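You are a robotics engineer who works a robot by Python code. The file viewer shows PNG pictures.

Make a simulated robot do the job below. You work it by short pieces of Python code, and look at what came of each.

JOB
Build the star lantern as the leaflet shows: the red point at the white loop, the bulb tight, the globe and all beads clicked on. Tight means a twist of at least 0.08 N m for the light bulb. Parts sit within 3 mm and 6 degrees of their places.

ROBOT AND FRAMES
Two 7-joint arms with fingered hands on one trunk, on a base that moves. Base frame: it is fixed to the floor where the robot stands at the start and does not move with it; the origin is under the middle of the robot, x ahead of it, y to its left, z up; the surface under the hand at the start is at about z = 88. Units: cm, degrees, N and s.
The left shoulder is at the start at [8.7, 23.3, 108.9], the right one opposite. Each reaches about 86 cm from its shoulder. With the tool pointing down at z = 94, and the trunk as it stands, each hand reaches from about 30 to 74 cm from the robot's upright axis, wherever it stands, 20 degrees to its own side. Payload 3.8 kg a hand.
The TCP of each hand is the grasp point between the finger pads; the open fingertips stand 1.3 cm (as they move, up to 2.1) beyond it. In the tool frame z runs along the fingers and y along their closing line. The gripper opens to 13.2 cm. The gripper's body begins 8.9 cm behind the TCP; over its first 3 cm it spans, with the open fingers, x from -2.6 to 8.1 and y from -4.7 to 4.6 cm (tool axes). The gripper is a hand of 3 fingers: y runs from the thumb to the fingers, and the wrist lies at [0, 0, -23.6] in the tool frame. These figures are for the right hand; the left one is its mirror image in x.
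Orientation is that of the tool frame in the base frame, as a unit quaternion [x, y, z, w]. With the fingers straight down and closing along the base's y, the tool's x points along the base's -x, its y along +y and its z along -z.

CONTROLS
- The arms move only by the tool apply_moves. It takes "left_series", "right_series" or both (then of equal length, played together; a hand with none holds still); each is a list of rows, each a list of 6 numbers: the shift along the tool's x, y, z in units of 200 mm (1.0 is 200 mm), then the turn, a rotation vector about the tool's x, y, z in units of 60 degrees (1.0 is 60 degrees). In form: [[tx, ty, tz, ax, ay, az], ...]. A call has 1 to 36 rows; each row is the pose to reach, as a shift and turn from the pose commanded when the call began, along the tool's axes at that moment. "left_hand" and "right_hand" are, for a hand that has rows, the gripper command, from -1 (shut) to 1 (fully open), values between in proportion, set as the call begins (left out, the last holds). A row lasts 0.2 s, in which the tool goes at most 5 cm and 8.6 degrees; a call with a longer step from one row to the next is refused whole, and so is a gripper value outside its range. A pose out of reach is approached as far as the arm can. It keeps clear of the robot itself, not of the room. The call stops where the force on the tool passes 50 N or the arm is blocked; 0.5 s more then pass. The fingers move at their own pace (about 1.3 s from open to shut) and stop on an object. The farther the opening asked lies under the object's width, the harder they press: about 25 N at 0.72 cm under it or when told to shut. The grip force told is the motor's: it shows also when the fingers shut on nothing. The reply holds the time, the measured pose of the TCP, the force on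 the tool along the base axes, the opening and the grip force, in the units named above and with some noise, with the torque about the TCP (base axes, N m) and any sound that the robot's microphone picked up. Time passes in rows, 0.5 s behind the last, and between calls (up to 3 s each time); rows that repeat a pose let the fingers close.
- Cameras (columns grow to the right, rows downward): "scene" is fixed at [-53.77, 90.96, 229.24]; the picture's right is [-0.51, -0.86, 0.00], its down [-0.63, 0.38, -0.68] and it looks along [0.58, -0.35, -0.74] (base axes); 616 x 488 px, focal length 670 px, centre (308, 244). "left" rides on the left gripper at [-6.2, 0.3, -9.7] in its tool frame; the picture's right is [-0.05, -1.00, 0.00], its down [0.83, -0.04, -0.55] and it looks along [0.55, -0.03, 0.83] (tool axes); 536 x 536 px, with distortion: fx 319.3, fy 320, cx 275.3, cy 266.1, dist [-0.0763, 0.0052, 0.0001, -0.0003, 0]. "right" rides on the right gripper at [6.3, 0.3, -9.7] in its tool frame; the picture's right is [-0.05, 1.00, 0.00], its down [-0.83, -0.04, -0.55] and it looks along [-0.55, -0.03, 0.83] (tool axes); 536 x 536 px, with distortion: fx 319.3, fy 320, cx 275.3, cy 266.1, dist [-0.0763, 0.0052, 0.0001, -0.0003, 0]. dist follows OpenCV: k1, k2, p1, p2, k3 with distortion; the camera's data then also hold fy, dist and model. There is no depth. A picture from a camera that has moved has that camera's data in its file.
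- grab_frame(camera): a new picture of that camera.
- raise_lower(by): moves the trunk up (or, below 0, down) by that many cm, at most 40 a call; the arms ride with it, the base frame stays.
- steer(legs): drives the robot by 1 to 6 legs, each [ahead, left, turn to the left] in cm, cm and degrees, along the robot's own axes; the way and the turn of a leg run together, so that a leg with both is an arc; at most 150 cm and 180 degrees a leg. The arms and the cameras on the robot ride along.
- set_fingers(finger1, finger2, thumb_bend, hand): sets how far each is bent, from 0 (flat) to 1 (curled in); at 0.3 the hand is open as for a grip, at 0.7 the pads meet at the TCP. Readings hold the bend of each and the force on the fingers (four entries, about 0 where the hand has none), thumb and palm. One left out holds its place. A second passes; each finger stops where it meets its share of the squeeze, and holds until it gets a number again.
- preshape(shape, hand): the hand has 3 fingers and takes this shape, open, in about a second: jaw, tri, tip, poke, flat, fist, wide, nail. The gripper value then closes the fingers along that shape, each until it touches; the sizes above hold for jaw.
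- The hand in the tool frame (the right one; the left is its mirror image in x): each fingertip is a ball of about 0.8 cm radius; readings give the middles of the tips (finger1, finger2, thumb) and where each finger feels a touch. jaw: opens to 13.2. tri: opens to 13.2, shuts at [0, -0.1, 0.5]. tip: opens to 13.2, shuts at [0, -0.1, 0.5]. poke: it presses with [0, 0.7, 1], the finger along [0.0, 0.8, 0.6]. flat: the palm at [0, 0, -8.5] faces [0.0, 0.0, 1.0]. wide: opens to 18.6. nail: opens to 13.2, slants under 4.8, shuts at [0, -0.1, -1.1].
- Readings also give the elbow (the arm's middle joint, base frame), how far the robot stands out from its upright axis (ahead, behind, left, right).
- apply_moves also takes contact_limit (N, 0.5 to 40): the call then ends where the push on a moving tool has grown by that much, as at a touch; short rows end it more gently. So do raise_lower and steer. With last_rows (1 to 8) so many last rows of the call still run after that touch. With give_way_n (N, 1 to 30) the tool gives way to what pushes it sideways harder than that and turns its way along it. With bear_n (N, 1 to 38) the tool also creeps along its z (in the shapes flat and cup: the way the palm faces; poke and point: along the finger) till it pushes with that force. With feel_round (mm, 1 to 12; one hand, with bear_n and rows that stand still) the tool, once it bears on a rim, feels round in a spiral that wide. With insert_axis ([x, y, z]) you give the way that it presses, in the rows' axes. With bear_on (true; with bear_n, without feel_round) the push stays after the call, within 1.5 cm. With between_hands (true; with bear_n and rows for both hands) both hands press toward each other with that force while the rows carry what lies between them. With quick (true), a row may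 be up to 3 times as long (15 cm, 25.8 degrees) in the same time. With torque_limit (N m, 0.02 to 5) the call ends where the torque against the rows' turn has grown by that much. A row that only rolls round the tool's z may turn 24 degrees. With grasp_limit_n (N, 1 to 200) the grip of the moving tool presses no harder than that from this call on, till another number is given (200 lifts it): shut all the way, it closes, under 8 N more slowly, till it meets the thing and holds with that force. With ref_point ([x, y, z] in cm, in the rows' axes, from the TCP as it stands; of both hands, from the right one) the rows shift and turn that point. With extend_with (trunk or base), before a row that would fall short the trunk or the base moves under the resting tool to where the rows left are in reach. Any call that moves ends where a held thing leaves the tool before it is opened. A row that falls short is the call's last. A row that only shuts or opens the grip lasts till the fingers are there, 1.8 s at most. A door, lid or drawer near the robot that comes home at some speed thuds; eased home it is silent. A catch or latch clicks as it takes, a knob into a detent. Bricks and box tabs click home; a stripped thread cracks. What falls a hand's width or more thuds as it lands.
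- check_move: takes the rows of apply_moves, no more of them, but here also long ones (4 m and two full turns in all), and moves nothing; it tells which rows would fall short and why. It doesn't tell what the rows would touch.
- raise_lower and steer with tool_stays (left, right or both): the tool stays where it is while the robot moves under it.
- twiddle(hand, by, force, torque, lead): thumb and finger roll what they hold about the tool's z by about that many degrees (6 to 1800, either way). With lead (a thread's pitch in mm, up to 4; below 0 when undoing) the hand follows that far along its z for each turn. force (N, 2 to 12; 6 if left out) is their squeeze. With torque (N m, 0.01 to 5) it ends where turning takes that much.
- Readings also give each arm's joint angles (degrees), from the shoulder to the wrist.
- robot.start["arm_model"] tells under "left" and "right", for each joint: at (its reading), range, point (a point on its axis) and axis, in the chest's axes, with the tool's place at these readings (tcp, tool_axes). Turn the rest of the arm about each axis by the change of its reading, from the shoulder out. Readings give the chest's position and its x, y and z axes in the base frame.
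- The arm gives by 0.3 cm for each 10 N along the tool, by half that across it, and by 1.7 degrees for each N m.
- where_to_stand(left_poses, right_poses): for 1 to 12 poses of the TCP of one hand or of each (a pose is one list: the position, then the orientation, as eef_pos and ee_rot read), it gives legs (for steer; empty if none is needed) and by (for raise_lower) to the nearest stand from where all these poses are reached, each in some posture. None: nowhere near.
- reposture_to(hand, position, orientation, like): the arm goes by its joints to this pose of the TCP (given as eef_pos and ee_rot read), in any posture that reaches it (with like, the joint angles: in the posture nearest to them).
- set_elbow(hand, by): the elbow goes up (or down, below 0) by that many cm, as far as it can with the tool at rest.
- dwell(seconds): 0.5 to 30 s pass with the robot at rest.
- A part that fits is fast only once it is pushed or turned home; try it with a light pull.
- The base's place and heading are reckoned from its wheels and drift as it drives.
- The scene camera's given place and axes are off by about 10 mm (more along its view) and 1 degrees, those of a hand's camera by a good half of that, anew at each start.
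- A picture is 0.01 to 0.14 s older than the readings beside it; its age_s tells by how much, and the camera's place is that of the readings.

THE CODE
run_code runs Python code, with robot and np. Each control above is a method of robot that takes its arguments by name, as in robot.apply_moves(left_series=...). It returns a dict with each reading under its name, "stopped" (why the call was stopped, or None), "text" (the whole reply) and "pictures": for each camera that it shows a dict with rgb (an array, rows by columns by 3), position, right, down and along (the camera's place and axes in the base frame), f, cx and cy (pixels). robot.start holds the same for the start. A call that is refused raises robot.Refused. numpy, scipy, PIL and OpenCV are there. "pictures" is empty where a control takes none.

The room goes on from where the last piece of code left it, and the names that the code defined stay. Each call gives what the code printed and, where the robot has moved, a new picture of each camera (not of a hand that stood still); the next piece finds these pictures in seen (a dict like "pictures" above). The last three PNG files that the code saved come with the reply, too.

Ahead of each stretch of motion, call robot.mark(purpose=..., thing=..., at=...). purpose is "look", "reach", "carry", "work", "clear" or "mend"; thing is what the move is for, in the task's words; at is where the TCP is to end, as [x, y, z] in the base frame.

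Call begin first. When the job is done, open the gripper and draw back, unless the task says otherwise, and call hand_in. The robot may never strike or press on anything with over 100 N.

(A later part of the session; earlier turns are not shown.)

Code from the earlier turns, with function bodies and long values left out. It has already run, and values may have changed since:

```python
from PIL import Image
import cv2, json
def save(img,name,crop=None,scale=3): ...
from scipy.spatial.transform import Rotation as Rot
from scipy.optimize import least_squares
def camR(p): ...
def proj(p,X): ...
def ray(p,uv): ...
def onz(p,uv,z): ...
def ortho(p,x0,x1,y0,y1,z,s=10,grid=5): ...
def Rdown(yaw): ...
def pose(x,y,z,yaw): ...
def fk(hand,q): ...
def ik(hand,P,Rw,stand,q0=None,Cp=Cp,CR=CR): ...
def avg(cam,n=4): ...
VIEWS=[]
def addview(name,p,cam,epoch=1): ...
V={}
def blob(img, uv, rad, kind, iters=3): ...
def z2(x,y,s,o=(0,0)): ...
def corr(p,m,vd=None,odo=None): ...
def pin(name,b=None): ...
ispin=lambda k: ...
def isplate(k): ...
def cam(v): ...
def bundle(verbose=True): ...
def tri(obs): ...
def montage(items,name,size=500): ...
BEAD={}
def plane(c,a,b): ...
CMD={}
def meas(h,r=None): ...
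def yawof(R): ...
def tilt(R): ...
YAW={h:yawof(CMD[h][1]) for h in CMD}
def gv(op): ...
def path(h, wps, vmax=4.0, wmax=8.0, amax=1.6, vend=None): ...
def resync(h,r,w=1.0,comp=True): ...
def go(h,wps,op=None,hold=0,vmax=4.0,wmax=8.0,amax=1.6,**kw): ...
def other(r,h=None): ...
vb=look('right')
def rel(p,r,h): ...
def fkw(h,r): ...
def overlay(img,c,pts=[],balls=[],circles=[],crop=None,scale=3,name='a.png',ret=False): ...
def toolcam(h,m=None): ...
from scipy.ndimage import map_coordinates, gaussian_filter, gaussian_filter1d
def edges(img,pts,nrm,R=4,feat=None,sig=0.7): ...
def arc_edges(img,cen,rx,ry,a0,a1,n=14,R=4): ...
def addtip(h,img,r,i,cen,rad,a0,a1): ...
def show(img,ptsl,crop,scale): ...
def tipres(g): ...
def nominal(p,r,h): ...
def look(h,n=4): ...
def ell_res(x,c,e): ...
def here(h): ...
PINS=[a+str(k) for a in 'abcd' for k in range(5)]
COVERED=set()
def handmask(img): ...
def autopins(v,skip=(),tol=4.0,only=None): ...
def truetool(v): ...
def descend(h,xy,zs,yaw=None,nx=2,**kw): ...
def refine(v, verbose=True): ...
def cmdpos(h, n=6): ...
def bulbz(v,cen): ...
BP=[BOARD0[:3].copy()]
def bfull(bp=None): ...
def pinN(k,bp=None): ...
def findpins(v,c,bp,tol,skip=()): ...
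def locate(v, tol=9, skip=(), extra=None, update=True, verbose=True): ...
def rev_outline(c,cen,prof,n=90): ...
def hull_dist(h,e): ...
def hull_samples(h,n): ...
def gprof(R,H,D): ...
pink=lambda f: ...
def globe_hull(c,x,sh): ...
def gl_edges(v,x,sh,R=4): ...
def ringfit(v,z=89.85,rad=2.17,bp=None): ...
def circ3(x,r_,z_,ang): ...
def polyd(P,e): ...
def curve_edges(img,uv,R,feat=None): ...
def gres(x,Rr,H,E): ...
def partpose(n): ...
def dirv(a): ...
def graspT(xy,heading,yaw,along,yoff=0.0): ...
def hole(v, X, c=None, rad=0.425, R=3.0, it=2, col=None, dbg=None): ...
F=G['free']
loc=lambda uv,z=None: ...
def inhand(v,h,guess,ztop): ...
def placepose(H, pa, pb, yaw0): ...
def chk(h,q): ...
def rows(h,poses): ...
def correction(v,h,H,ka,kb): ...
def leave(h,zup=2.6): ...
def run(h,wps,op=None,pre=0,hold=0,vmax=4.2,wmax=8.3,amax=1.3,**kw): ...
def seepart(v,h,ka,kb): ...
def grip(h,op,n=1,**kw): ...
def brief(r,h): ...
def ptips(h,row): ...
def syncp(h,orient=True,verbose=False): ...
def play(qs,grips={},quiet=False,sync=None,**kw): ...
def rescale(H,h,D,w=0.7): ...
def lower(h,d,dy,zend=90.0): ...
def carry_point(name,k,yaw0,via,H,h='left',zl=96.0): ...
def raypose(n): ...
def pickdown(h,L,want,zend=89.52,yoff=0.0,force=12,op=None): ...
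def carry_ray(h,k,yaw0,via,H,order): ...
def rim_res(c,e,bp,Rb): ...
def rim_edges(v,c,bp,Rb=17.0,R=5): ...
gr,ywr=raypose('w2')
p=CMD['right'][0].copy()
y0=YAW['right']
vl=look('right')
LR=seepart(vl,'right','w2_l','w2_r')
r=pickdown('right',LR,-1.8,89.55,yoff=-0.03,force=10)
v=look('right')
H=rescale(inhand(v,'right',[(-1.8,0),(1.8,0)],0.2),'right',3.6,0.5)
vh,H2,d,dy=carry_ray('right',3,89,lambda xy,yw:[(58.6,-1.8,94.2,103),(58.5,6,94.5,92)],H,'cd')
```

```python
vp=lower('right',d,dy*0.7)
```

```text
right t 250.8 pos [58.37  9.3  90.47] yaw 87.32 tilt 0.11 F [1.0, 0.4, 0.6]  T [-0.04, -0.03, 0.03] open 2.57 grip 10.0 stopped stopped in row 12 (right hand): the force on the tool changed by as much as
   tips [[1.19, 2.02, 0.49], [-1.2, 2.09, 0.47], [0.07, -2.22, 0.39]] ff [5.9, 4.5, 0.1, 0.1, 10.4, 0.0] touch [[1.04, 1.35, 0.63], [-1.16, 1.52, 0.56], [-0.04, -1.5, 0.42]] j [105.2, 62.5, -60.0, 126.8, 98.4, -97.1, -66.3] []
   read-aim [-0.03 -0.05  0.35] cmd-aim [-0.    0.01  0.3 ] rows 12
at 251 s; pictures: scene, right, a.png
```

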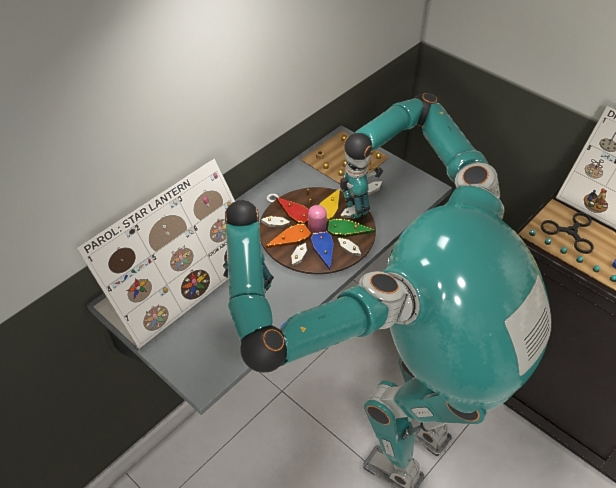

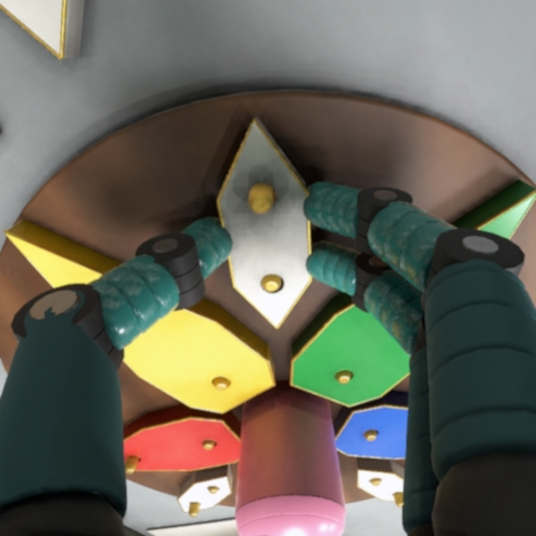

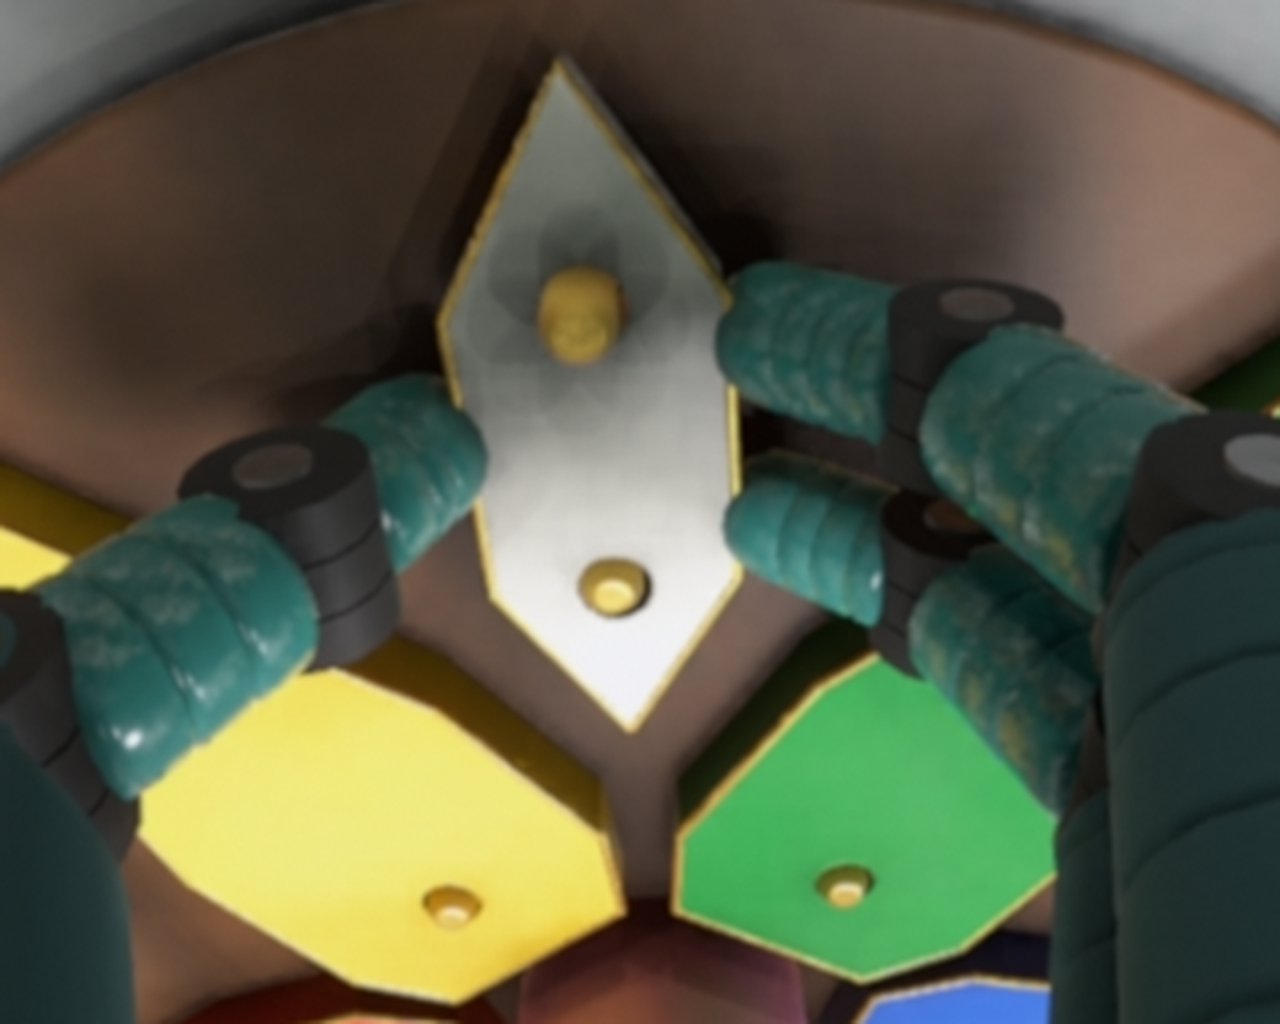

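```python
gr,ywr=raypose('w3')
p=CMD['right'][0].copy(); y0=YAW['right']
robot.mark(purpose="reach",thing="white ray",at=[float(gr[0]),float(gr[1]),89.5])
r=run('right',[(p[0],p[1],92.7,y0),(60.2,6,94.3,y0+3),(gr[0]-.9,gr[1]+1.5,93.3,ywr-1),(*gr,91.3,ywr)],op=4.2,pre=2)
vl=look('right'); LR=seepart(vl,'right','w3_l','w3_r')
```

```text
11 rows: every row is in reach
right t 253.4 pos [64.7  -1.42 91.19] yaw 96.65 tilt 0.26 F [-0.2, -0.1, 0.0]  T [0.03, -0.01, 0.0] open 4.16 grip 0.1 stopped 
   tips [[1.23, 2.91, 0.58], [-1.19, 2.95, 0.46], [-0.03, -3.01, 0.43]] ff [0.0, 0.0, 0.1, 0.0, 0.1, 0.0] touch None j [94.2, 84.7, -51.8, 127.3, 100.9, -95.3, -97.7] []
   read-aim [ 0.07 -0.07 -0.11] cmd-aim [ 0.01 -0.03  0.  ] rows 11
   w3_l [0.11 0.01 0.  ] r 0.443 e 0.002
   w3_r [0.1  0.02 0.  ] r 0.457 e 0.004
   in tool [-1.82 -0.02  1.82  1.76 -0.03  1.81] apart 3.573
at 253 s; pictures: scene, right
```

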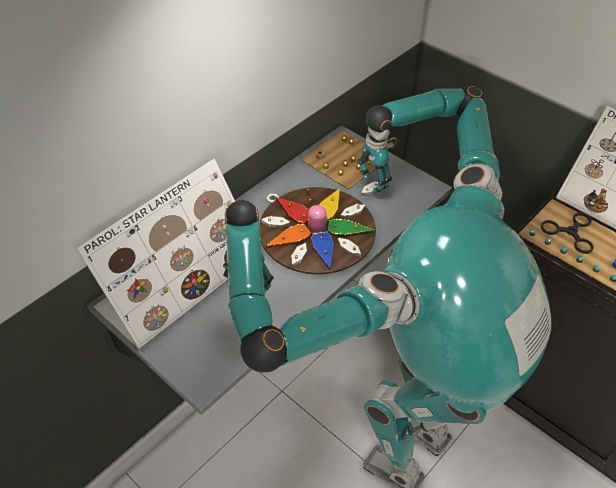

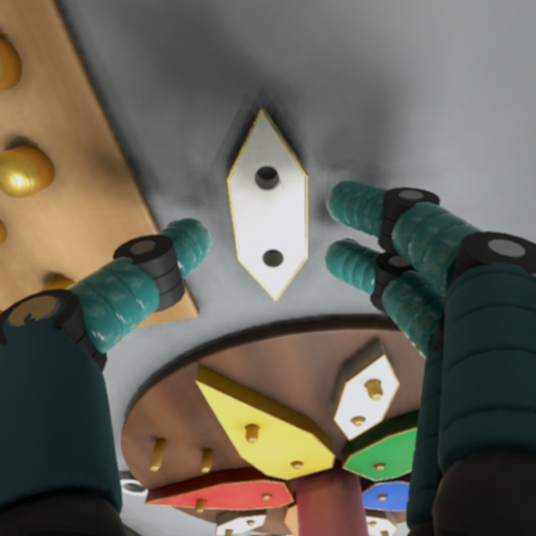

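```python
r=pickdown('right',LR,-1.8,89.57,yoff=-0.03,force=10)
assert r is not None and r['right_grasp_force']>6
v=look('right'); H=rescale(inhand(v,'right',[(-1.85,0),(1.75,0)],0.2),'right',3.6,0.5)
BP[0]=np.array([58.68,21.42,16.9])
vh,H2,d,dy=carry_ray('right',4,-19,lambda xy,yw:[(65.2,0.8,94.4,84),(68.5,11,95.2,20),(xy[0],xy[1]-.9,94.2,yw+3)],H,'dc')
```

```text
shift [-0.02  0.01] turn 0.21
right t 254.9 pos [64.69 -1.39 89.59] yaw 97.06 tilt 0.16 F [0.2, -0.2, 0.1]  T [0.02, -0.01, 0.0] open 4.16 grip 0.1 stopped 
   tips [[1.23, 2.91, 0.58], [-1.19, 2.95, 0.46], [-0.03, -3.01, 0.43]] ff [0.0, 0.0, 0.1, 0.0, 0.1, 0.0] touch None j [94.0, 85.0, -54.3, 127.7, 99.5, -92.8, -98.3] []
   read-aim [ 0.06 -0.02  0.02] cmd-aim [0.01 0.01 0.02] rows 6
right t 256.0 pos [64.69 -1.39 89.6 ] yaw 97.06 tilt 0.16 F [0.2, 0.0, 0.6] [-0.06, 0.03, 0.5] T [0.0, -0.01, -0.01] open 2.5 grip 9.7 stopped 
   tips [[1.21, 2.15, 0.46], [-1.21, 2.21, 0.45], [-0.02, -2.05, 0.44]] ff [3.8, 2.9, 0.1, 0.0, 6.7, 0.1] touch [[1.09, 1.47, 0.47], [-1.14, 1.65, 0.48], [-0.02, -1.5, 0.34]] j [94.0, 85.0, -54.3, 127.7, 99.5, -92.9, -98.3] []
  hole [-1.81 -0.    0.2 ] r 0.445 e 0.003
  hole [ 1.75 -0.05  0.2 ] r 0.464 e 0.004
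  apart 3.564
20 rows: every row is in reach
right t 260.2 pos [69.97 17.61 93.22] yaw 340.08 tilt 0.11 F [0.6, 0.1, -0.3]  T [0.01, -0.01, -0.03] open 2.52 grip 10.0 stopped 
   tips [[1.21, 2.15, 0.46], [-1.07, 2.17, 0.48], [-0.02, -2.05, 0.44]] ff [5.0, 5.1, 0.0, 0.1, 10.1, 0.0] touch [[1.11, 1.51, 0.48], [-1.21, 1.6, 0.48], [0.0, -1.56, 0.32]] j [113.6, 50.9, -66.4, 92.0, 95.8, -98.6, 19.2] []
   read-aim [-0.    0.07  0.02] cmd-aim [ 0.02 -0.08 -0.01] rows 20
  hole [-1.87 -0.01  0.25] r 0.448 e 0.006
  hole [ 1.74 -0.05  0.25] r 0.455 e 0.003
  apart 3.606
right57 pins ['b0', 'b4'] board [58.55 21.45 16.42] moved [-0.13  0.03 -0.48] vd [-0.1  -0.   -0.01] rms 0.10 []
correction [-0.14 -0.11] yaw -0.35 tool z 93.12 tilt 0.07 holes off [-0.14 -0.12 -0.14 -0.1 ]
at 260 s; pictures: scene, right, a.png
```

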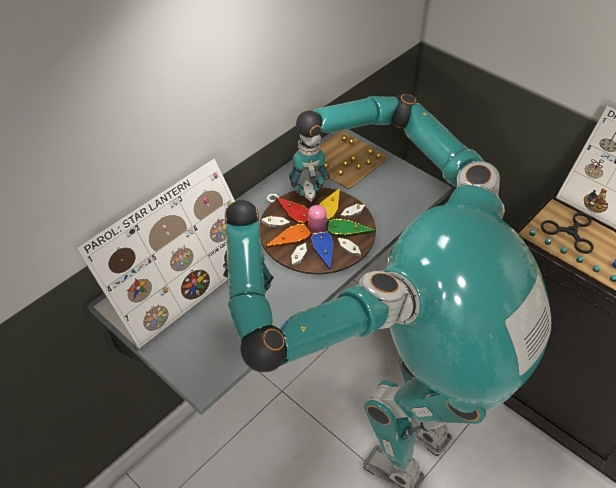

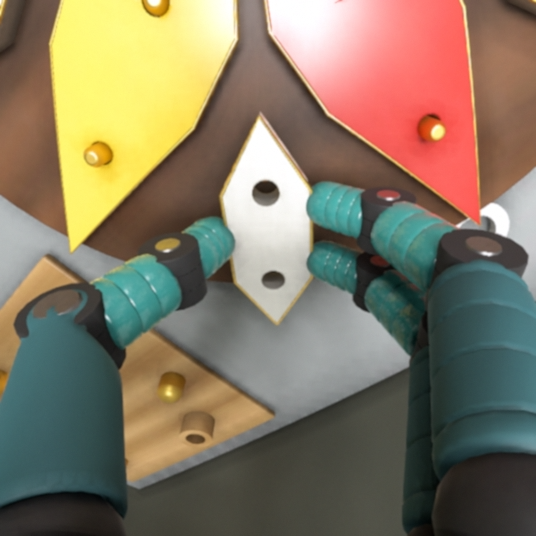

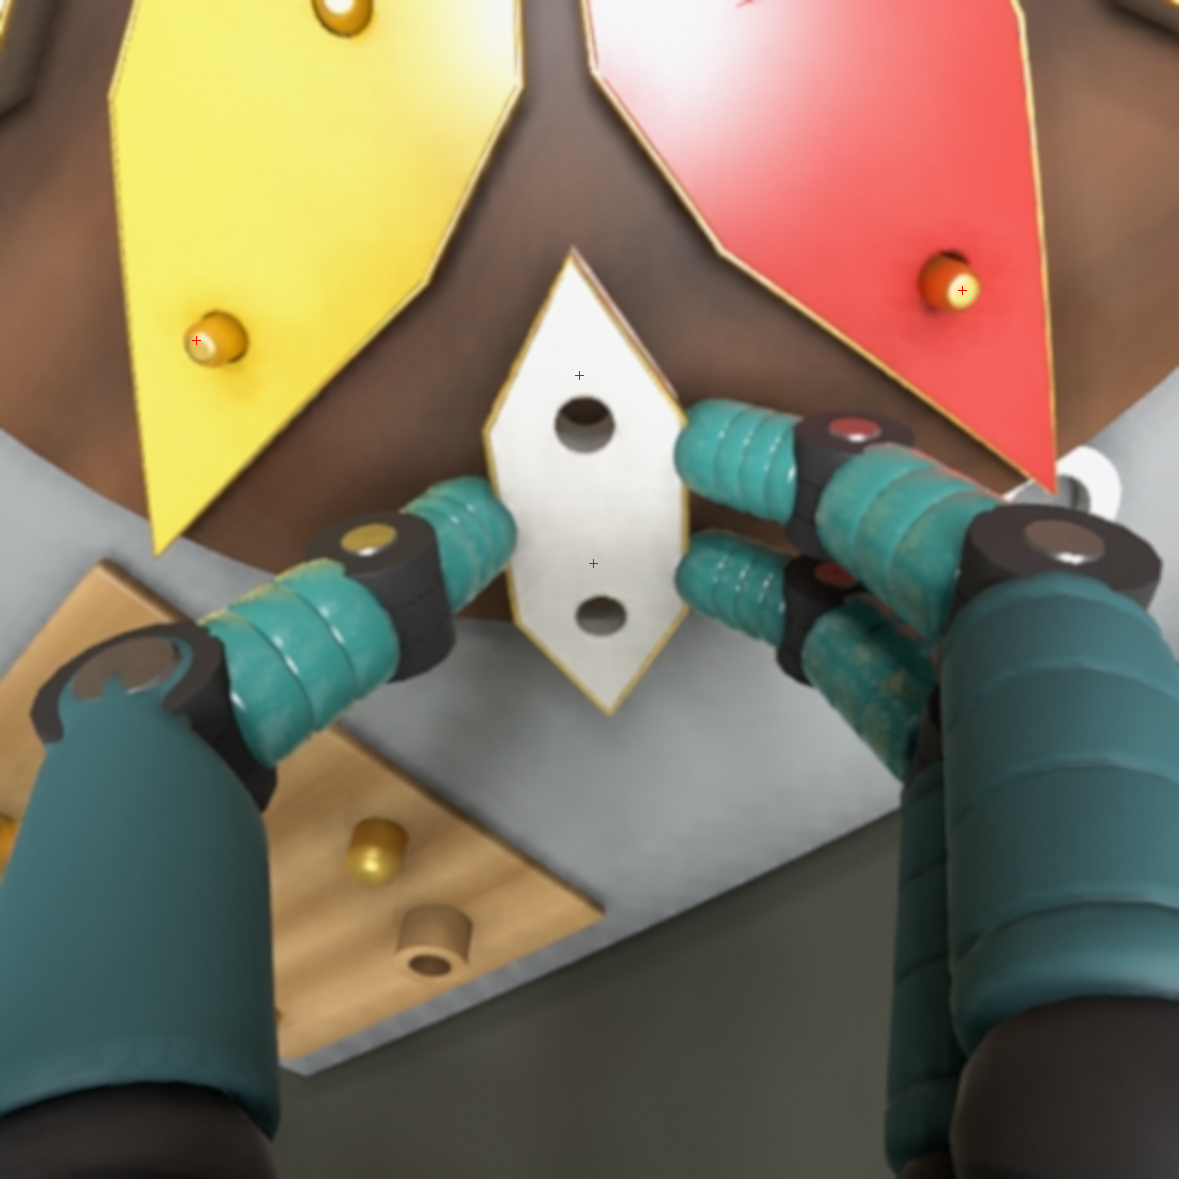

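```python
save(vh['p']['rgb'],'a.png',(75,135,120,175),22)
```

```text
at 260 s; pictures: a.png
```

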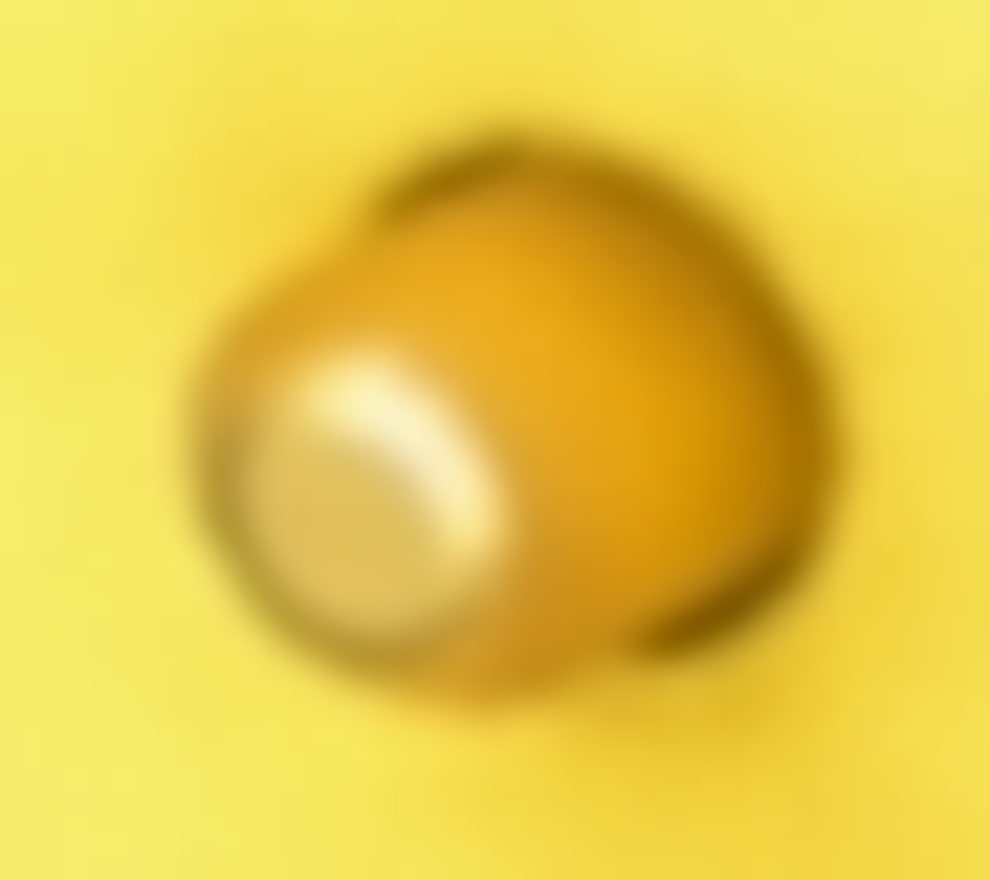

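```python
BP[0]=np.array([58.68,21.42,16.9])
locate(vh,skip=['c4','d4'],extra={'b4':np.array(z2(367,503,22,(75,135)))})
d,dy=correction(vh,'right',H2,'d4','c4')
vp=lower('right',d,dy)
```

```text
right57 pins ['b0', 'b4'] board [58.61 21.38 16.96] moved [-0.07 -0.04  0.06] vd [-0.04  0.   -0.01] rms 0.06 []
correction [-0.05 -0.08] yaw 0.20 tool z 93.17 tilt 0.07 holes off [-0.05 -0.08 -0.06 -0.09]
right t 263.2 pos [69.96 17.48 90.47] yaw 340.19 tilt 0.11 F [0.0, -0.6, -0.2]  T [0.01, 0.02, 0.01] open 2.57 grip 10.0 stopped stopped in row 12 (right hand): the force on the tool changed by as much as
   tips [[1.21, 2.15, 0.46], [-1.07, 2.17, 0.48], [-0.02, -2.05, 0.44]] ff [5.2, 5.2, 0.1, 0.1, 10.5, 0.1] touch [[1.15, 1.53, 0.49], [-1.18, 1.45, 0.5], [-0.02, -1.47, 0.39]] j [110.8, 50.9, -67.1, 93.3, 93.6, -96.3, 19.4] []
   read-aim [0.02 0.1  0.35] cmd-aim [-0.    0.    0.34] rows 12
at 263 s; pictures: scene, right, a.png
```

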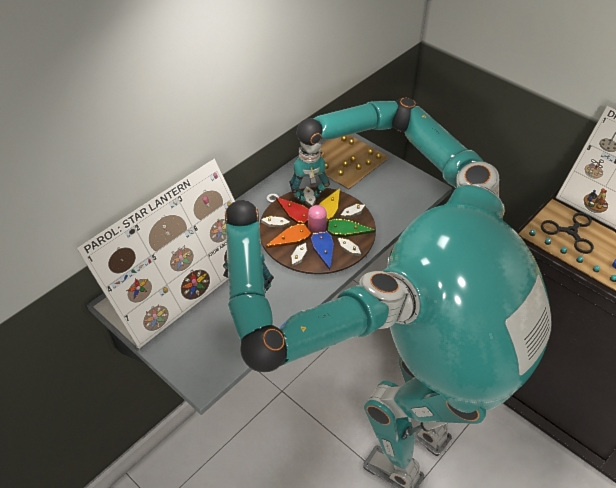

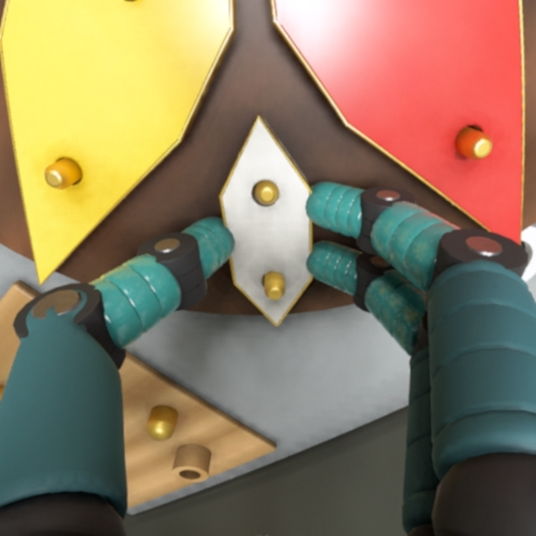

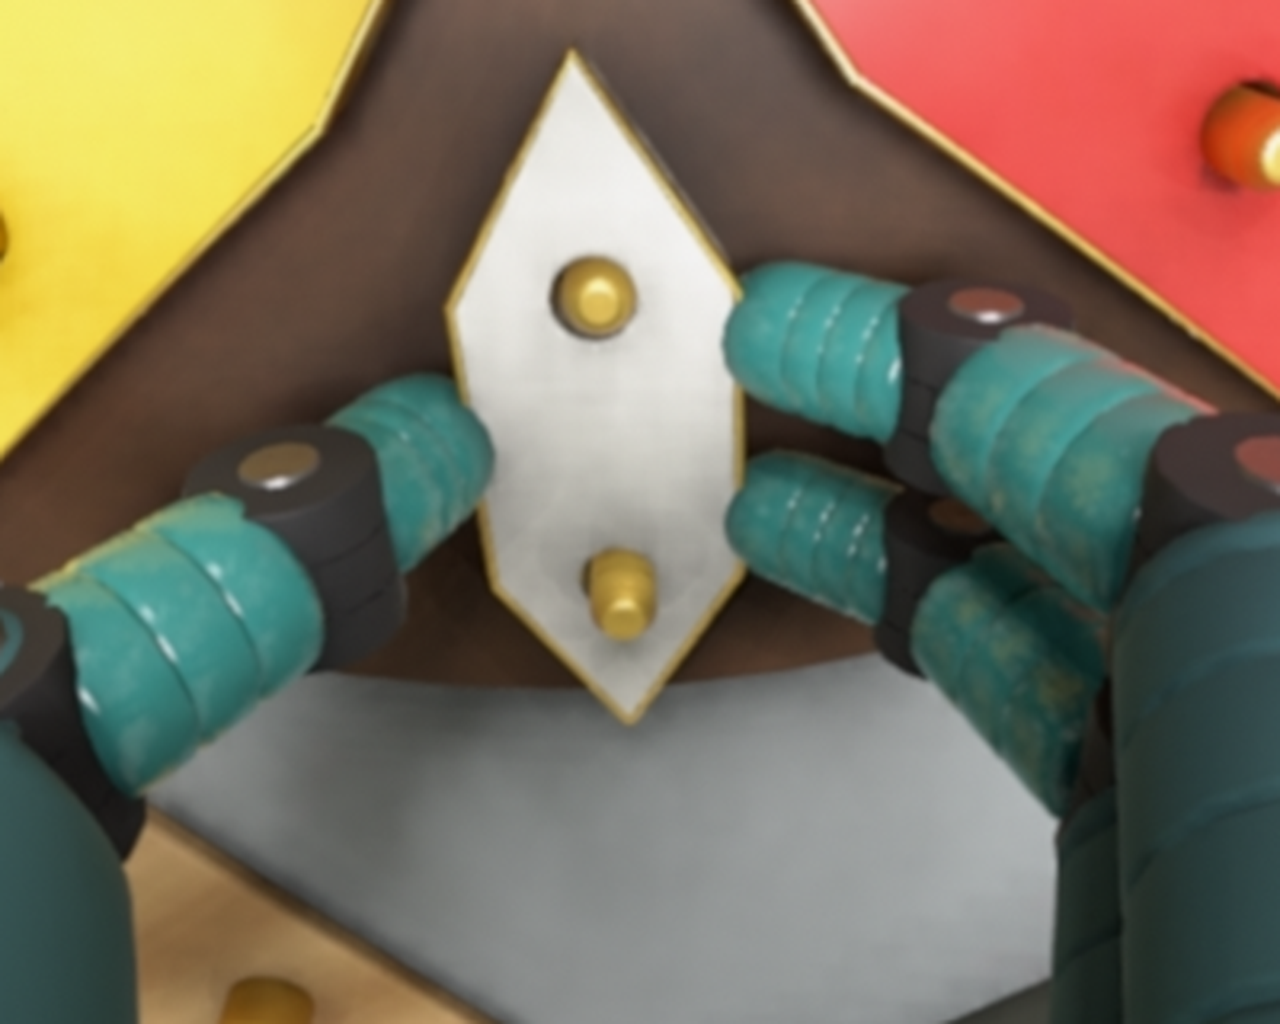

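```python
ZTR=88.5
def bprof(R,H,D): return [(R,0),(R,H)]+[(R*np.cos(t),H+D*np.sin(t)) for t in np.radians([15,30,45,60,75,89])]
BV=[v for v in VIEWS if v['cam']=='right' and v['name'] not in('right0',)]
ims=[]
cand=[]
for v in BV:
    c=cam(v)
    for k in BEAD:
        X=F[k]; dep=(X-c['position'])@c['along']; D=np.linalg.norm(X-c['position'])
        if dep<3 or D>22 or D>dep*1.6: continue
        uv=proj(c,X)[0]; rad=1.3*320/dep
        if not(rad<uv[0]<536-rad and rad<uv[1]<536-rad): continue
        R_=int(rad); patch=v['p']['rgb'][int(uv[1])-R_:int(uv[1])+R_,int(uv[0])-R_:int(uv[0])+R_]
        f=patch.astype(float); gold=((f[...,0]>f[...,2]*1.25)&(f[...,1]>f[...,2]*1.12)).mean()
        if gold<0.93: continue
        el=np.degrees(np.arccos((c['position'][2]-X[2])/D))
        cand.append((v,k,el)); im=cv2.resize(patch,(200,200),interpolation=cv2.INTER_CUBIC); cv2.putText(im,'%s %s %d'%(v['name'][5:],k,el),(3,14),0,0.5,(0,0,255),1); ims.append(im)
print(len(ims))
while len(ims)%8: ims.append(np.zeros_like(ims[0]))
Image.fromarray(np.vstack([np.hstack(ims[i:i+8]) for i in range(0,len(ims),8)])).save('a.png')
```

```text
14
at 263 s; pictures: a.png
```

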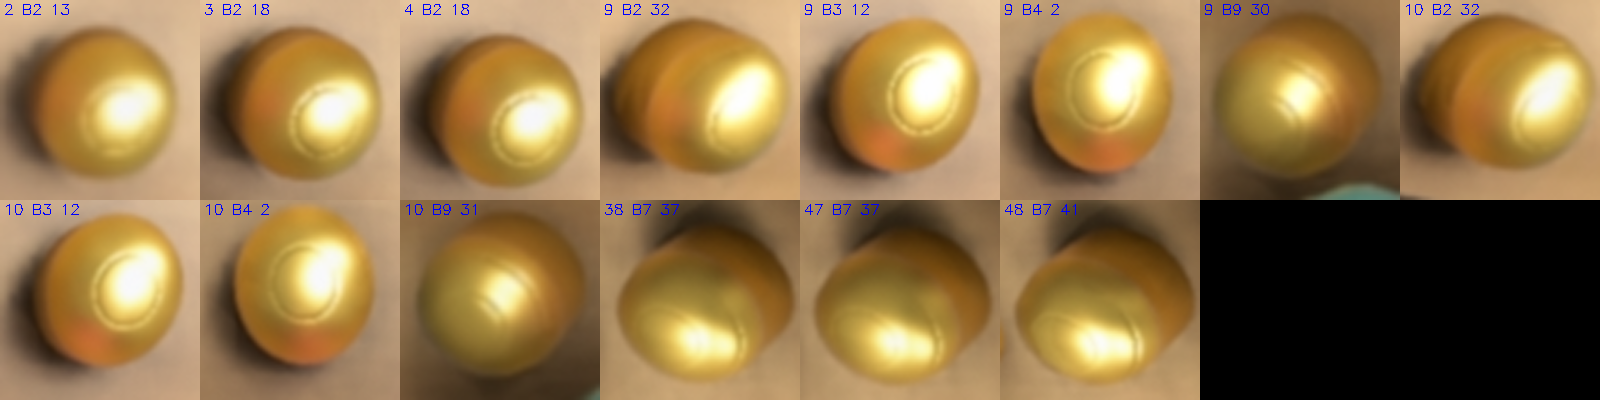

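```python
goldf=lambda f:150*f[...,2]/(f[...,0]+f[...,1]+10)
def bead_hull(c,X,sh,tl=(0,0),up=1):
    a=np.linspace(0,2*np.pi,72,endpoint=False)
    P=np.vstack([np.c_[r_*np.cos(a),r_*np.sin(a),np.full(72,up*z_)] for r_,z_ in bprof(*sh)])
    if tl[0] or tl[1]: P=Rot.from_rotvec(np.radians([tl[0],tl[1],0])).apply(P)
    return cv2.convexHull(proj(c,P+X).astype(np.float32)).reshape(-1,2).astype(float)
def hd(h,e):
    A=h;B=np.roll(h,-1,0);d=B-A; L=np.linalg.norm(d,axis=1); m=L>1e-4; n=np.c_[d[m,1],-d[m,0]]/L[m,None]; A=A[m]
    if ((A-A.mean(0))*n).sum()<0: n=-n
    return (e@n.T-(A*n).sum(1)).max(1)
def bead_edges(v,c,X,sh,R=5,n=36,up=1,tl=(0,0),dmin=4):
    p,nr=hull_samples(bead_hull(c,X,sh,tl,up),n); m=((p>7)&(p<529)).all(1); p=p[m];nr=nr[m]
    e,st=edges(v['p']['rgb'],p,nr,R,goldf)
    dm=cv2.distanceTransform(1-handmask(v['p']['rgb']),cv2.DIST_L2,3)
    ok=(dm[np.clip(e[:,1],0,535).astype(int),np.clip(e[:,0],0,535).astype(int)]>dmin)&(st>0.35*np.median(st))
    return e[ok]
obsb=[(v,k) for v,k,el in cand if v['name'] not in('right4','right10','right47')]+[(vh,'B2'),(vp,'B2')]+[(V['right1'],k) for k in('B1','B2','B3','B4','B5')]+[(V['right0'],k) for k in BEAD]+[(vb,'B9'),(vb,'B10'),(vb,'B1')]
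keys=list(BEAD); sh=np.array([0.9,1.0,0.8]); zt=88.5; BX={k:F[k][:2].copy() for k in keys}
for it in range(3):
    E=[bead_edges(v,cam(v),np.r_[BX[k],zt],sh,R=max(2.5,(0.35 if it==0 else 0.15)*320/np.linalg.norm(F[k]-cam(v)['position']))) for v,k in obsb]
    vn=sorted({v['name'] for v,k in obsb}); C0={v['name']:cam(v) for v,k in obsb}
    def f(x):
        out=[]
        for (v,k),e in zip(obsb,E):
            i=keys.index(k); j=vn.index(v['name']); off=x[24+3*j:27+3*j]
            out.append(hd(bead_hull(C0[v['name']],np.r_[x[4+2*i:6+2*i],x[3]]+off,x[:3]),e)/0.7)
        return np.concatenate(out+[x[24:]/0.02])
    x0=np.r_[sh,zt,np.ravel([BX[k] for k in keys]),np.zeros(3*len(vn))]
    def jac(x,f=f):
        f0=f(x); return np.stack([(f(x+0.01*np.eye(len(x))[i])-f0)/0.01 for i in range(len(x))],1)
    s=least_squares(f,x0,jac,loss='soft_l1',max_nfev=6); sh=s.x[:3]; zt=s.x[3]; BX={k:s.x[4+2*i:6+2*i] for i,k in enumerate(keys)}
    print(sh,zt,np.abs(s.fun).mean())
print(BX)
ims=[]
for (v,k),e in list(zip(obsb,E))[:16]:
    c=cam(v); uv=proj(c,np.r_[BX[k],zt+.8])[0]; R_=int(1.4*320/((F[k]-c['position'])@c['along'])); cr=(int(uv[0])-R_,int(uv[1])-R_,int(uv[0])+R_,int(uv[1])+R_)
    ims.append(cv2.resize(show(v['p']['rgb'],[hull_samples(bead_hull(c,np.r_[BX[k],zt],sh),30)[0]],cr,100/R_),(200,200)))
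Image.fromarray(np.vstack([np.hstack(ims[i:i+8]) for i in range(0,16,8)])).save('a.png')
```

```text
[0.88 0.84 0.85] 88.78707809147414 0.9574097802493566
[0.89 0.87 0.8 ] 88.80804707954164 0.6210432193609767
[0.88 0.89 0.78] 88.80567393368958 0.5788332819109211
{'B1': array([74.84,  3.34]), 'B2': array([79.76,  5.67]), 'B3': array([77.62, -0.15]), 'B4': array([78.28, -3.47]), 'B5': array([74.4 , -3.01]), 'B6': array([74.65, -6.82]), 'B7': array([ 75.4 , -11.23]), 'B8': array([ 78.41, -10.14]), 'B9': array([85.63, -7.57]), 'B10': array([88.24, -6.36])}
at 263 s; pictures: a.png
```

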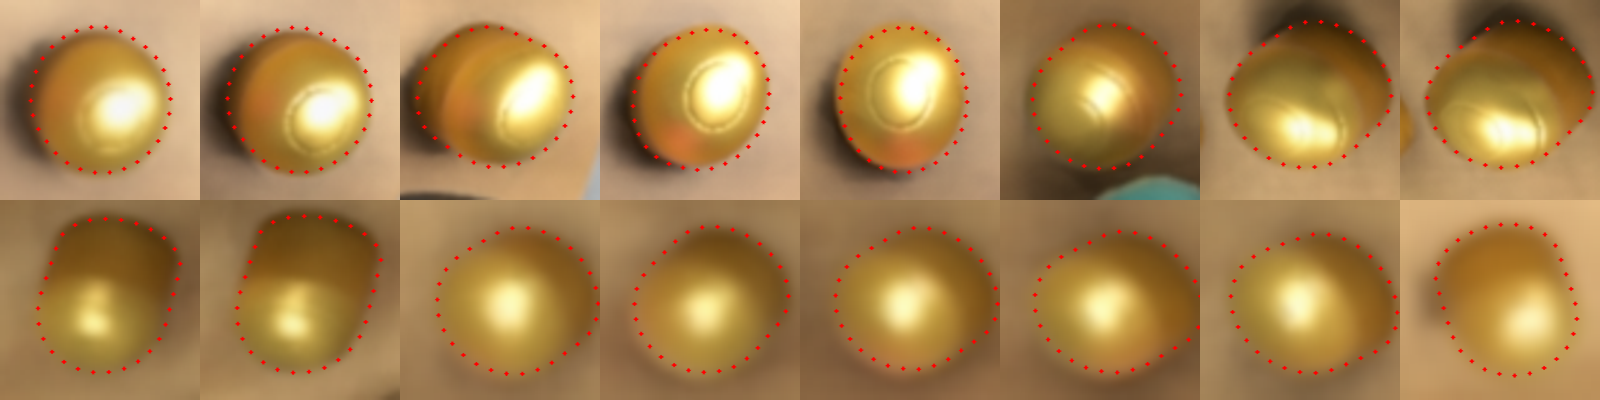

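```python
BSH=np.array([0.89,0.89,0.78]); ZTR=88.78
def clearance(k,yaw,left):
    R=Rdown(yaw); tcp=np.r_[BX[k],0]-R.apply([0,0.25,0]); m=9
    obst=[(BX[j],0.9) for j in left if j!=k]+[(np.array([84.9,4.6]),1.3)]
    for tp in [(0,-2.0),(1.2,1.95),(-1.2,1.95),(0,-2.55),(1.2,2.5),(-1.2,2.5)]:
        P=(tcp+R.apply([*tp,0]))[:2]
        for o,ro in obst: m=min(m,np.linalg.norm(P-o)-ro-0.8)
    return m
order=['B1','B2','B5','B3','B4','B6','B7','B8','B9','B10']
left=list(order)
for k in order:
    print(k,BX[k],' '.join('%d:%.1f'%(y,clearance(k,y,left)) for y in range(-40,111,10))); left.remove(k)
def pintop(v,c,X,R=2.5,it=3):
    img=v['p']['rgb']; a=np.linspace(0,2*np.pi,20,endpoint=False); X=np.array(X,float); X0=X.copy(); dep=(X-c['position'])@c['along']; best=None
    U=np.c_[np.cos(a),np.sin(a),0*a]; g=img.astype(np.float32)
    smp=lambda uv:np.stack([map_coordinates(g[...,k],[uv[:,1],uv[:,0]],order=1,mode='nearest') for k in range(3)],1)
    uv0=proj(c,X); ri=proj(c,X+0.18*U)-uv0; ro=proj(c,X+0.33*U)-uv0
    # the flat top is paler (more blue and green) than the cone round it
    n=int(np.ceil(R*2)); d=np.arange(-n,n+1)*.5; D=np.stack(np.meshgrid(d,d),-1).reshape(-1,2)
    I=smp((uv0+D[:,None]+ri).reshape(-1,2)).reshape(len(D),-1,3); O=smp((uv0+D[:,None]+ro).reshape(-1,2)).reshape(len(D),-1,3)
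    w=np.array([0.1,0.5,0.4]); df=(I-O)@w
    sc=np.sort(df,1)[:,4:].mean(1)-0.3*(I@w).std(1)
    i=np.argmax(sc); m=(np.linalg.norm(D-D[i],axis=1)<1.3); wt=np.clip(sc[m]-0.8*sc[i],0,None)+1e-9
    return uv0[0]+(D[m]*wt[:,None]).sum(0)/wt.sum(),sc[i],np.linalg.norm(D[i])
ims=[]
for nm in ['right49','right53','right57',vp['name']]:
    v=V[nm]; c=cam(v); bp=v.get('bp',BP[0]); dm=cv2.distanceTransform(1-handmask(v['p']['rgb']),cv2.DIST_L2,3)
    for k in PINS:
        X=pinN(k,bp); dep=(X-c['position'])@c['along']
        if dep<3: continue
        uv=proj(c,X)[0]
        if not(12<uv[0]<524 and 12<uv[1]<524) or dm[int(uv[1]),int(uv[0])]<6 or np.linalg.norm(X-c['position'])>dep*1.7: continue
        b,sc,dd=pintop(v,c,X,R=4); R_=int(0.7*320/dep); cr=(int(uv[0])-R_,int(uv[1])-R_,int(uv[0])+R_,int(uv[1])+R_)
        im=cv2.resize(show(v['p']['rgb'],[b[None]],cr,75/R_),(150,150)); cv2.putText(im,'%s %.0f'%(k,sc),(3,14),0,0.5,(0,0,0),1); ims.append(im)
while len(ims)%10: ims.append(np.zeros_like(ims[0]))
Image.fromarray(np.vstack([np.hstack(ims[i:i+10]) for i in range(0,len(ims),10)])).save('a.png')
```

```text
B1 [74.84  3.34] -40:1.2 -30:1.2 -20:1.4 -10:1.6 0:1.2 10:0.7 20:0.3 30:0.0 40:-0.0 50:0.1 60:0.4 70:0.8 80:1.3 90:1.4 100:1.1 110:1.0
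B2 [79.76  5.67] -40:1.3 -30:1.7 -20:1.7 -10:1.8 0:2.0 10:2.3 20:2.4 30:1.9 40:1.4 50:1.0 60:0.6 70:0.4 80:0.4 90:0.5 100:0.7 110:1.1
B5 [74.4  -3.01] -40:0.4 -30:0.1 -20:-0.0 -10:-0.4 0:-0.7 10:-0.6 20:-0.3 30:0.1 40:0.6 50:0.5 60:0.0 70:-0.4 80:-0.6 90:-0.5 100:-0.2 110:0.2
B3 [77.62 -0.15] -40:0.9 -30:0.5 -20:0.1 -10:-0.4 0:-0.9 10:-1.1 20:-0.9 30:-0.5 40:-0.1 50:0.4 60:0.8 70:1.2 80:1.6 90:1.5 100:1.1 110:0.7
B4 [78.28 -3.47] -40:0.5 -30:0.7 -20:1.1 -10:1.5 0:2.0 10:2.2 20:2.4 30:2.7 40:2.5 50:2.2 60:1.8 70:1.5 80:1.1 90:0.9 100:0.7 110:0.7
B6 [74.65 -6.82] -40:1.7 -30:1.2 -20:0.8 -10:0.4 0:0.1 10:-0.0 20:0.1 30:0.4 40:0.6 50:0.5 60:0.6 70:0.9 80:1.3 90:1.8 100:2.0 110:1.6
B7 [ 75.4  -11.23] -40:-1.0 -30:-0.8 -20:-0.4 -10:-0.1 0:0.2 10:0.6 20:0.9 30:1.3 40:1.5 50:1.1 60:0.8 70:0.4 80:-0.1 90:-0.6 100:-1.0 110:-1.3
B8 [ 78.41 -10.14] -40:3.4 -30:3.5 -20:3.7 -10:4.0 0:4.3 10:4.7 20:5.0 30:5.3 40:5.5 50:5.0 60:4.5 70:4.1 80:3.7 90:3.4 100:3.2 110:3.2
B9 [85.63 -7.57] -40:-1.3 -30:-1.2 -20:-0.8 -10:-0.5 0:-0.2 10:0.2 20:0.5 30:0.9 40:1.2 50:1.1 60:0.7 70:0.3 80:-0.1 90:-0.5 100:-1.0 110:-1.5
B10 [88.24 -6.36] -40:7.2 -30:7.0 -20:6.8 -10:6.8 0:6.9 10:7.0 20:7.1 30:6.9 40:6.8 50:6.8 60:6.9 70:7.1 80:7.4 90:7.7 100:8.1 110:8.4
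at 263 s; pictures: a.png
```

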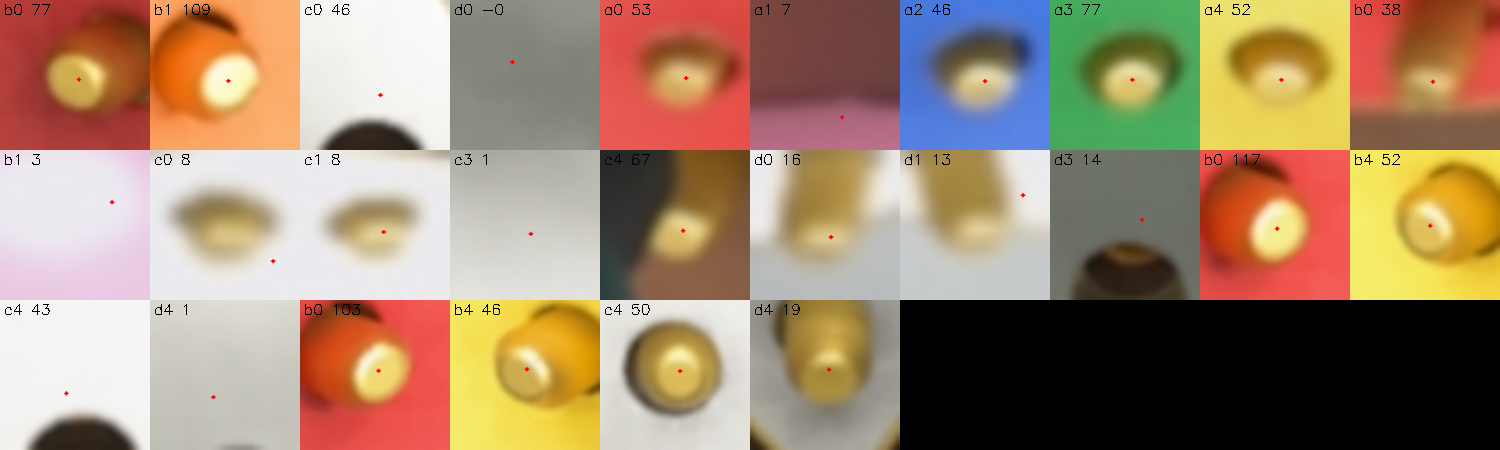

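```python
def findpins(v,c,bp,tol,skip=()):
    img=v['p']['rgb']; dm=cv2.distanceTransform(1-handmask(img),cv2.DIST_L2,3); got={}; C3=np.r_[bp[:2],0]
    for k in PINS:
        if k in skip or k in COVERED: continue
        X=pinN(k,bp); dep=(X-c['position'])@c['along']
        if dep<3: continue
        uv=proj(c,X)[0]
        if not(8<uv[0]<528 and 8<uv[1]<528) or np.linalg.norm(X-c['position'])>dep*1.7: continue
        if dm[int(uv[1]),int(uv[0])]<0.42*320/dep and k not in('a3','b3'): continue
        t=np.linspace(0,1,60)[:,None]; Ls=X+t*(c['position']-X)
        if ((np.linalg.norm(Ls[:,:2]-bp[:2],axis=1)<2.75)&(Ls[:,2]<96.6)).any(): continue
        b,sc,dd=pintop(v,c,X,R=min(tol,0.3*320/dep))
        col=img[int(round(b[1])),int(round(b[0]))].astype(float)
        if sc<28 or col[0]<110 or col[2]>col[1]-8 or col[1]<0.72*col[0] or col[1]>1.05*col[0]: continue
        got[k]=b
    return got
BY=0.25
def reach_bead(k,yaw,via,op=2.3,pre=2,z=90.28):
    tg=np.r_[BX[k],0]-Rdown(yaw).apply([0,BY,0]); tg[2]=z
    p=CMD['right'][0].copy(); y0=YAW['right']
    robot.mark(purpose="reach",thing="bead",at=[float(x) for x in tg])
    r=run('right',[(p[0],p[1],p[2]+2.2,y0)]+via(tg)+[(tg[0],tg[1],92.6,yaw),(*tg,yaw)],op=op,pre=pre,amax=1.1)
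    v=look('right'); t,R=truetool(v); X,e=fitbead(v,cam(v),np.r_[BX[k],ZTR]); print('bead',k,X,'moved',X[:2]-BX[k],'in tool',R.inv().apply(X-t))
    Image.fromarray(show(v['p']['rgb'],[e],(170,150,380,310),5)).save('a.png')
    return v,R.inv().apply(X-t)
def fitbead(v,c,X,up=1,freez=False,R0=8):
    X=np.array(X,float)
    for R_ in (R0,4,3):
        e=bead_edges(v,c,X,BSH,R=R_,up=up,n=40)
        f=lambda x:hd(bead_hull(c,np.r_[x,X[2]],BSH,up=up),e)
        J=lambda x:np.stack([(f(x+0.01*np.eye(2)[i])-f(x))/0.01 for i in range(2)],1)
        s=least_squares(f,X[:2],J,loss='soft_l1',f_scale=.7); X=np.r_[s.x,X[2]]
    print('  bead fit n %d res %.2f mean %.2f'%(len(e),np.abs(s.fun).mean(),np.median(s.fun)))
    return X,e
v,Lb=reach_bead('B1',-8,lambda tg:[(71.5,13,94.6,-17),(tg[0]-.5,tg[1]+1.5,94.2,-9)],op=3.7)
```

```text
12 rows: every row is in reach
right t 265.9 pos [74.78  3.13 90.42] yaw 351.85 tilt 0.11 F [-0.2, -1.0, -1.1]  T [0.01, 0.01, -0.01] open 3.68 grip 0.0 stopped 
   tips [[1.17, 2.56, 0.56], [-1.18, 2.65, 0.54], [0.07, -2.69, 0.4]] ff [0.1, 0.0, 0.1, 0.0, 0.0, 0.0] touch None j [101.0, 72.3, -61.9, 101.4, 95.1, -95.4, -6.7] []
   read-aim [-0.03  0.04  0.14] cmd-aim [-0.    0.09  0.02] rows 12
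  bead fit n 40 res 0.37 mean 0.11
bead B1 [74.67  3.3  88.78] moved [-0.17 -0.04] in tool [0.08 0.13 1.55]
at 266 s; pictures: scene, right, a.png
```

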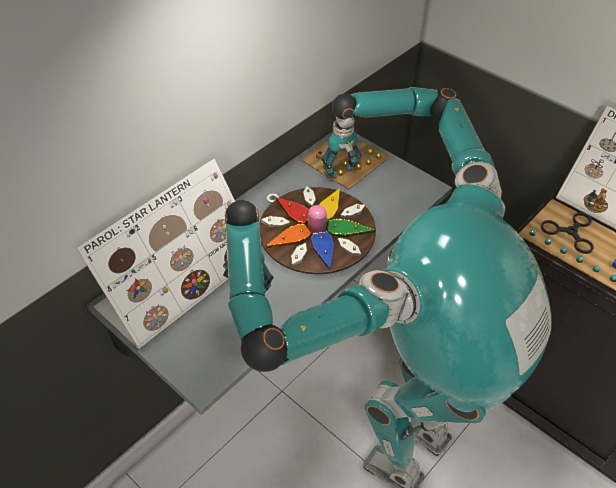

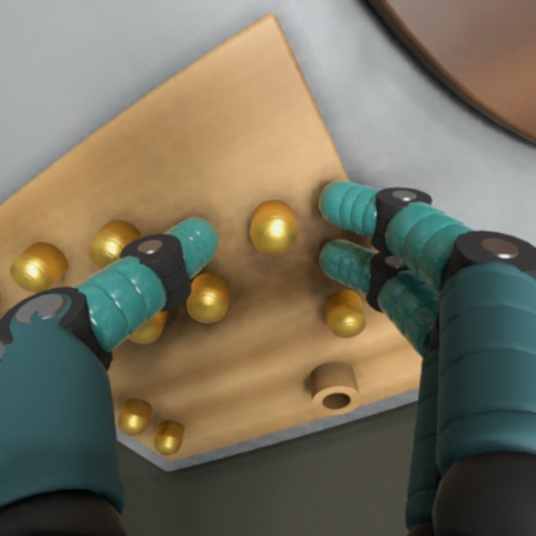

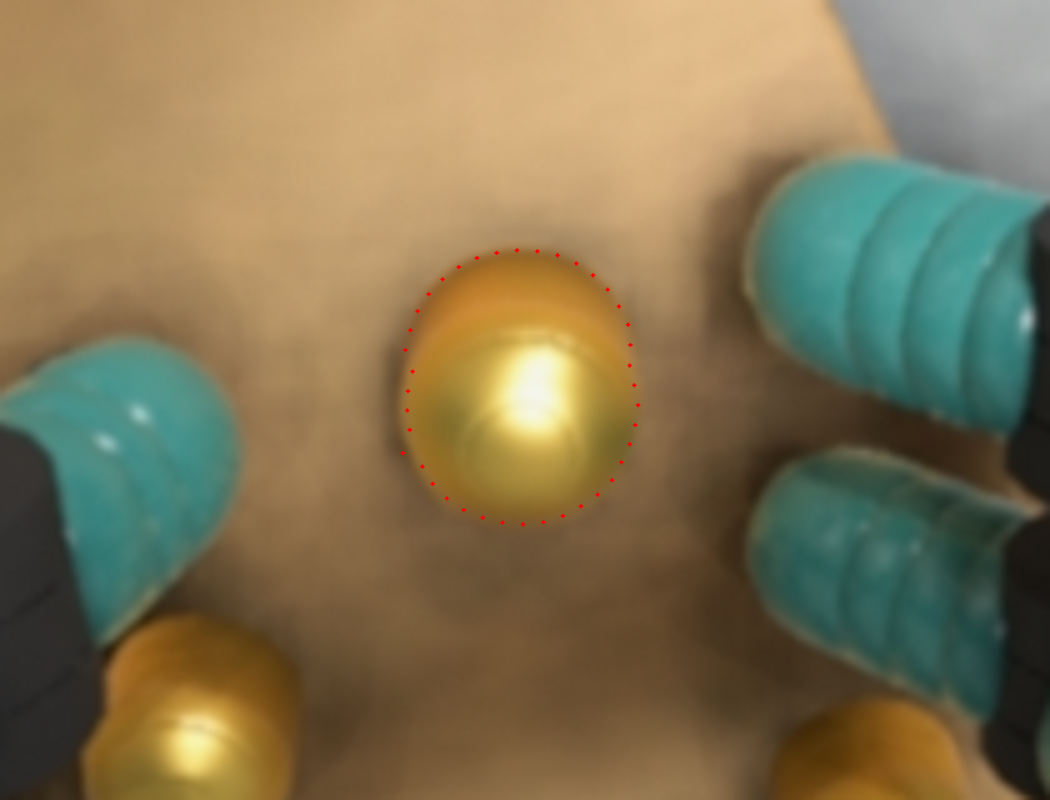

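```python
def pinch(Lb,zb=1.45,force=8,n=5):
    d=np.array([Lb[0],Lb[1]-BY,np.clip(Lb[2]-zb,-0.1,0.2)])
    if np.linalg.norm(d)<0.1: r=grip('right',0,grasp_limit_n=force)
    else:
        p=CMD['right'][0]+CMD['right'][1].apply(d)
        r=play({'right':[np.r_[p,YAW['right']]]*n},{'right':-1.0},grasp_limit_n=force)
    v=look('right'); t,R=truetool(v); z=t[2]-ZTR
    X,e=fitbead(v,toolcam('right'),[0,BY,z],up=-1); print('in hand',X)
    Image.fromarray(show(v['p']['rgb'],[e],(190,160,360,300),6)).save('a.png')
    return v,X
v,Hb=pinch(Lb)
```

```text
right t 267.4 pos [74.66  3.08 90.29] yaw 351.85 tilt 0.11 F [-0.9, 0.3, 1.2] [0.02, 0.33, 0.37] T [0.03, 0.01, 0.0] open 0.64 grip 5.4 stopped 
   tips [[1.2, 1.41, 0.56], [-1.29, 1.42, 0.62], [0.06, -1.31, 0.47]] ff [0.5, 1.4, 0.0, 0.0, 1.8, 0.0] touch [[0.71, 0.89, 0.78], [-0.74, 1.03, 0.74], [-0.1, -0.6, 0.8]] j [100.7, 72.7, -61.8, 101.9, 95.1, -95.2, -6.7] []
   read-aim [-0.04  0.01  0.09] cmd-aim [-0.03 -0.03 -0.05] rows 5
  bead fit n 21 res 0.34 mean -0.09
in hand [-0.    0.26  1.48]
at 267 s; pictures: scene, right, a.png
```

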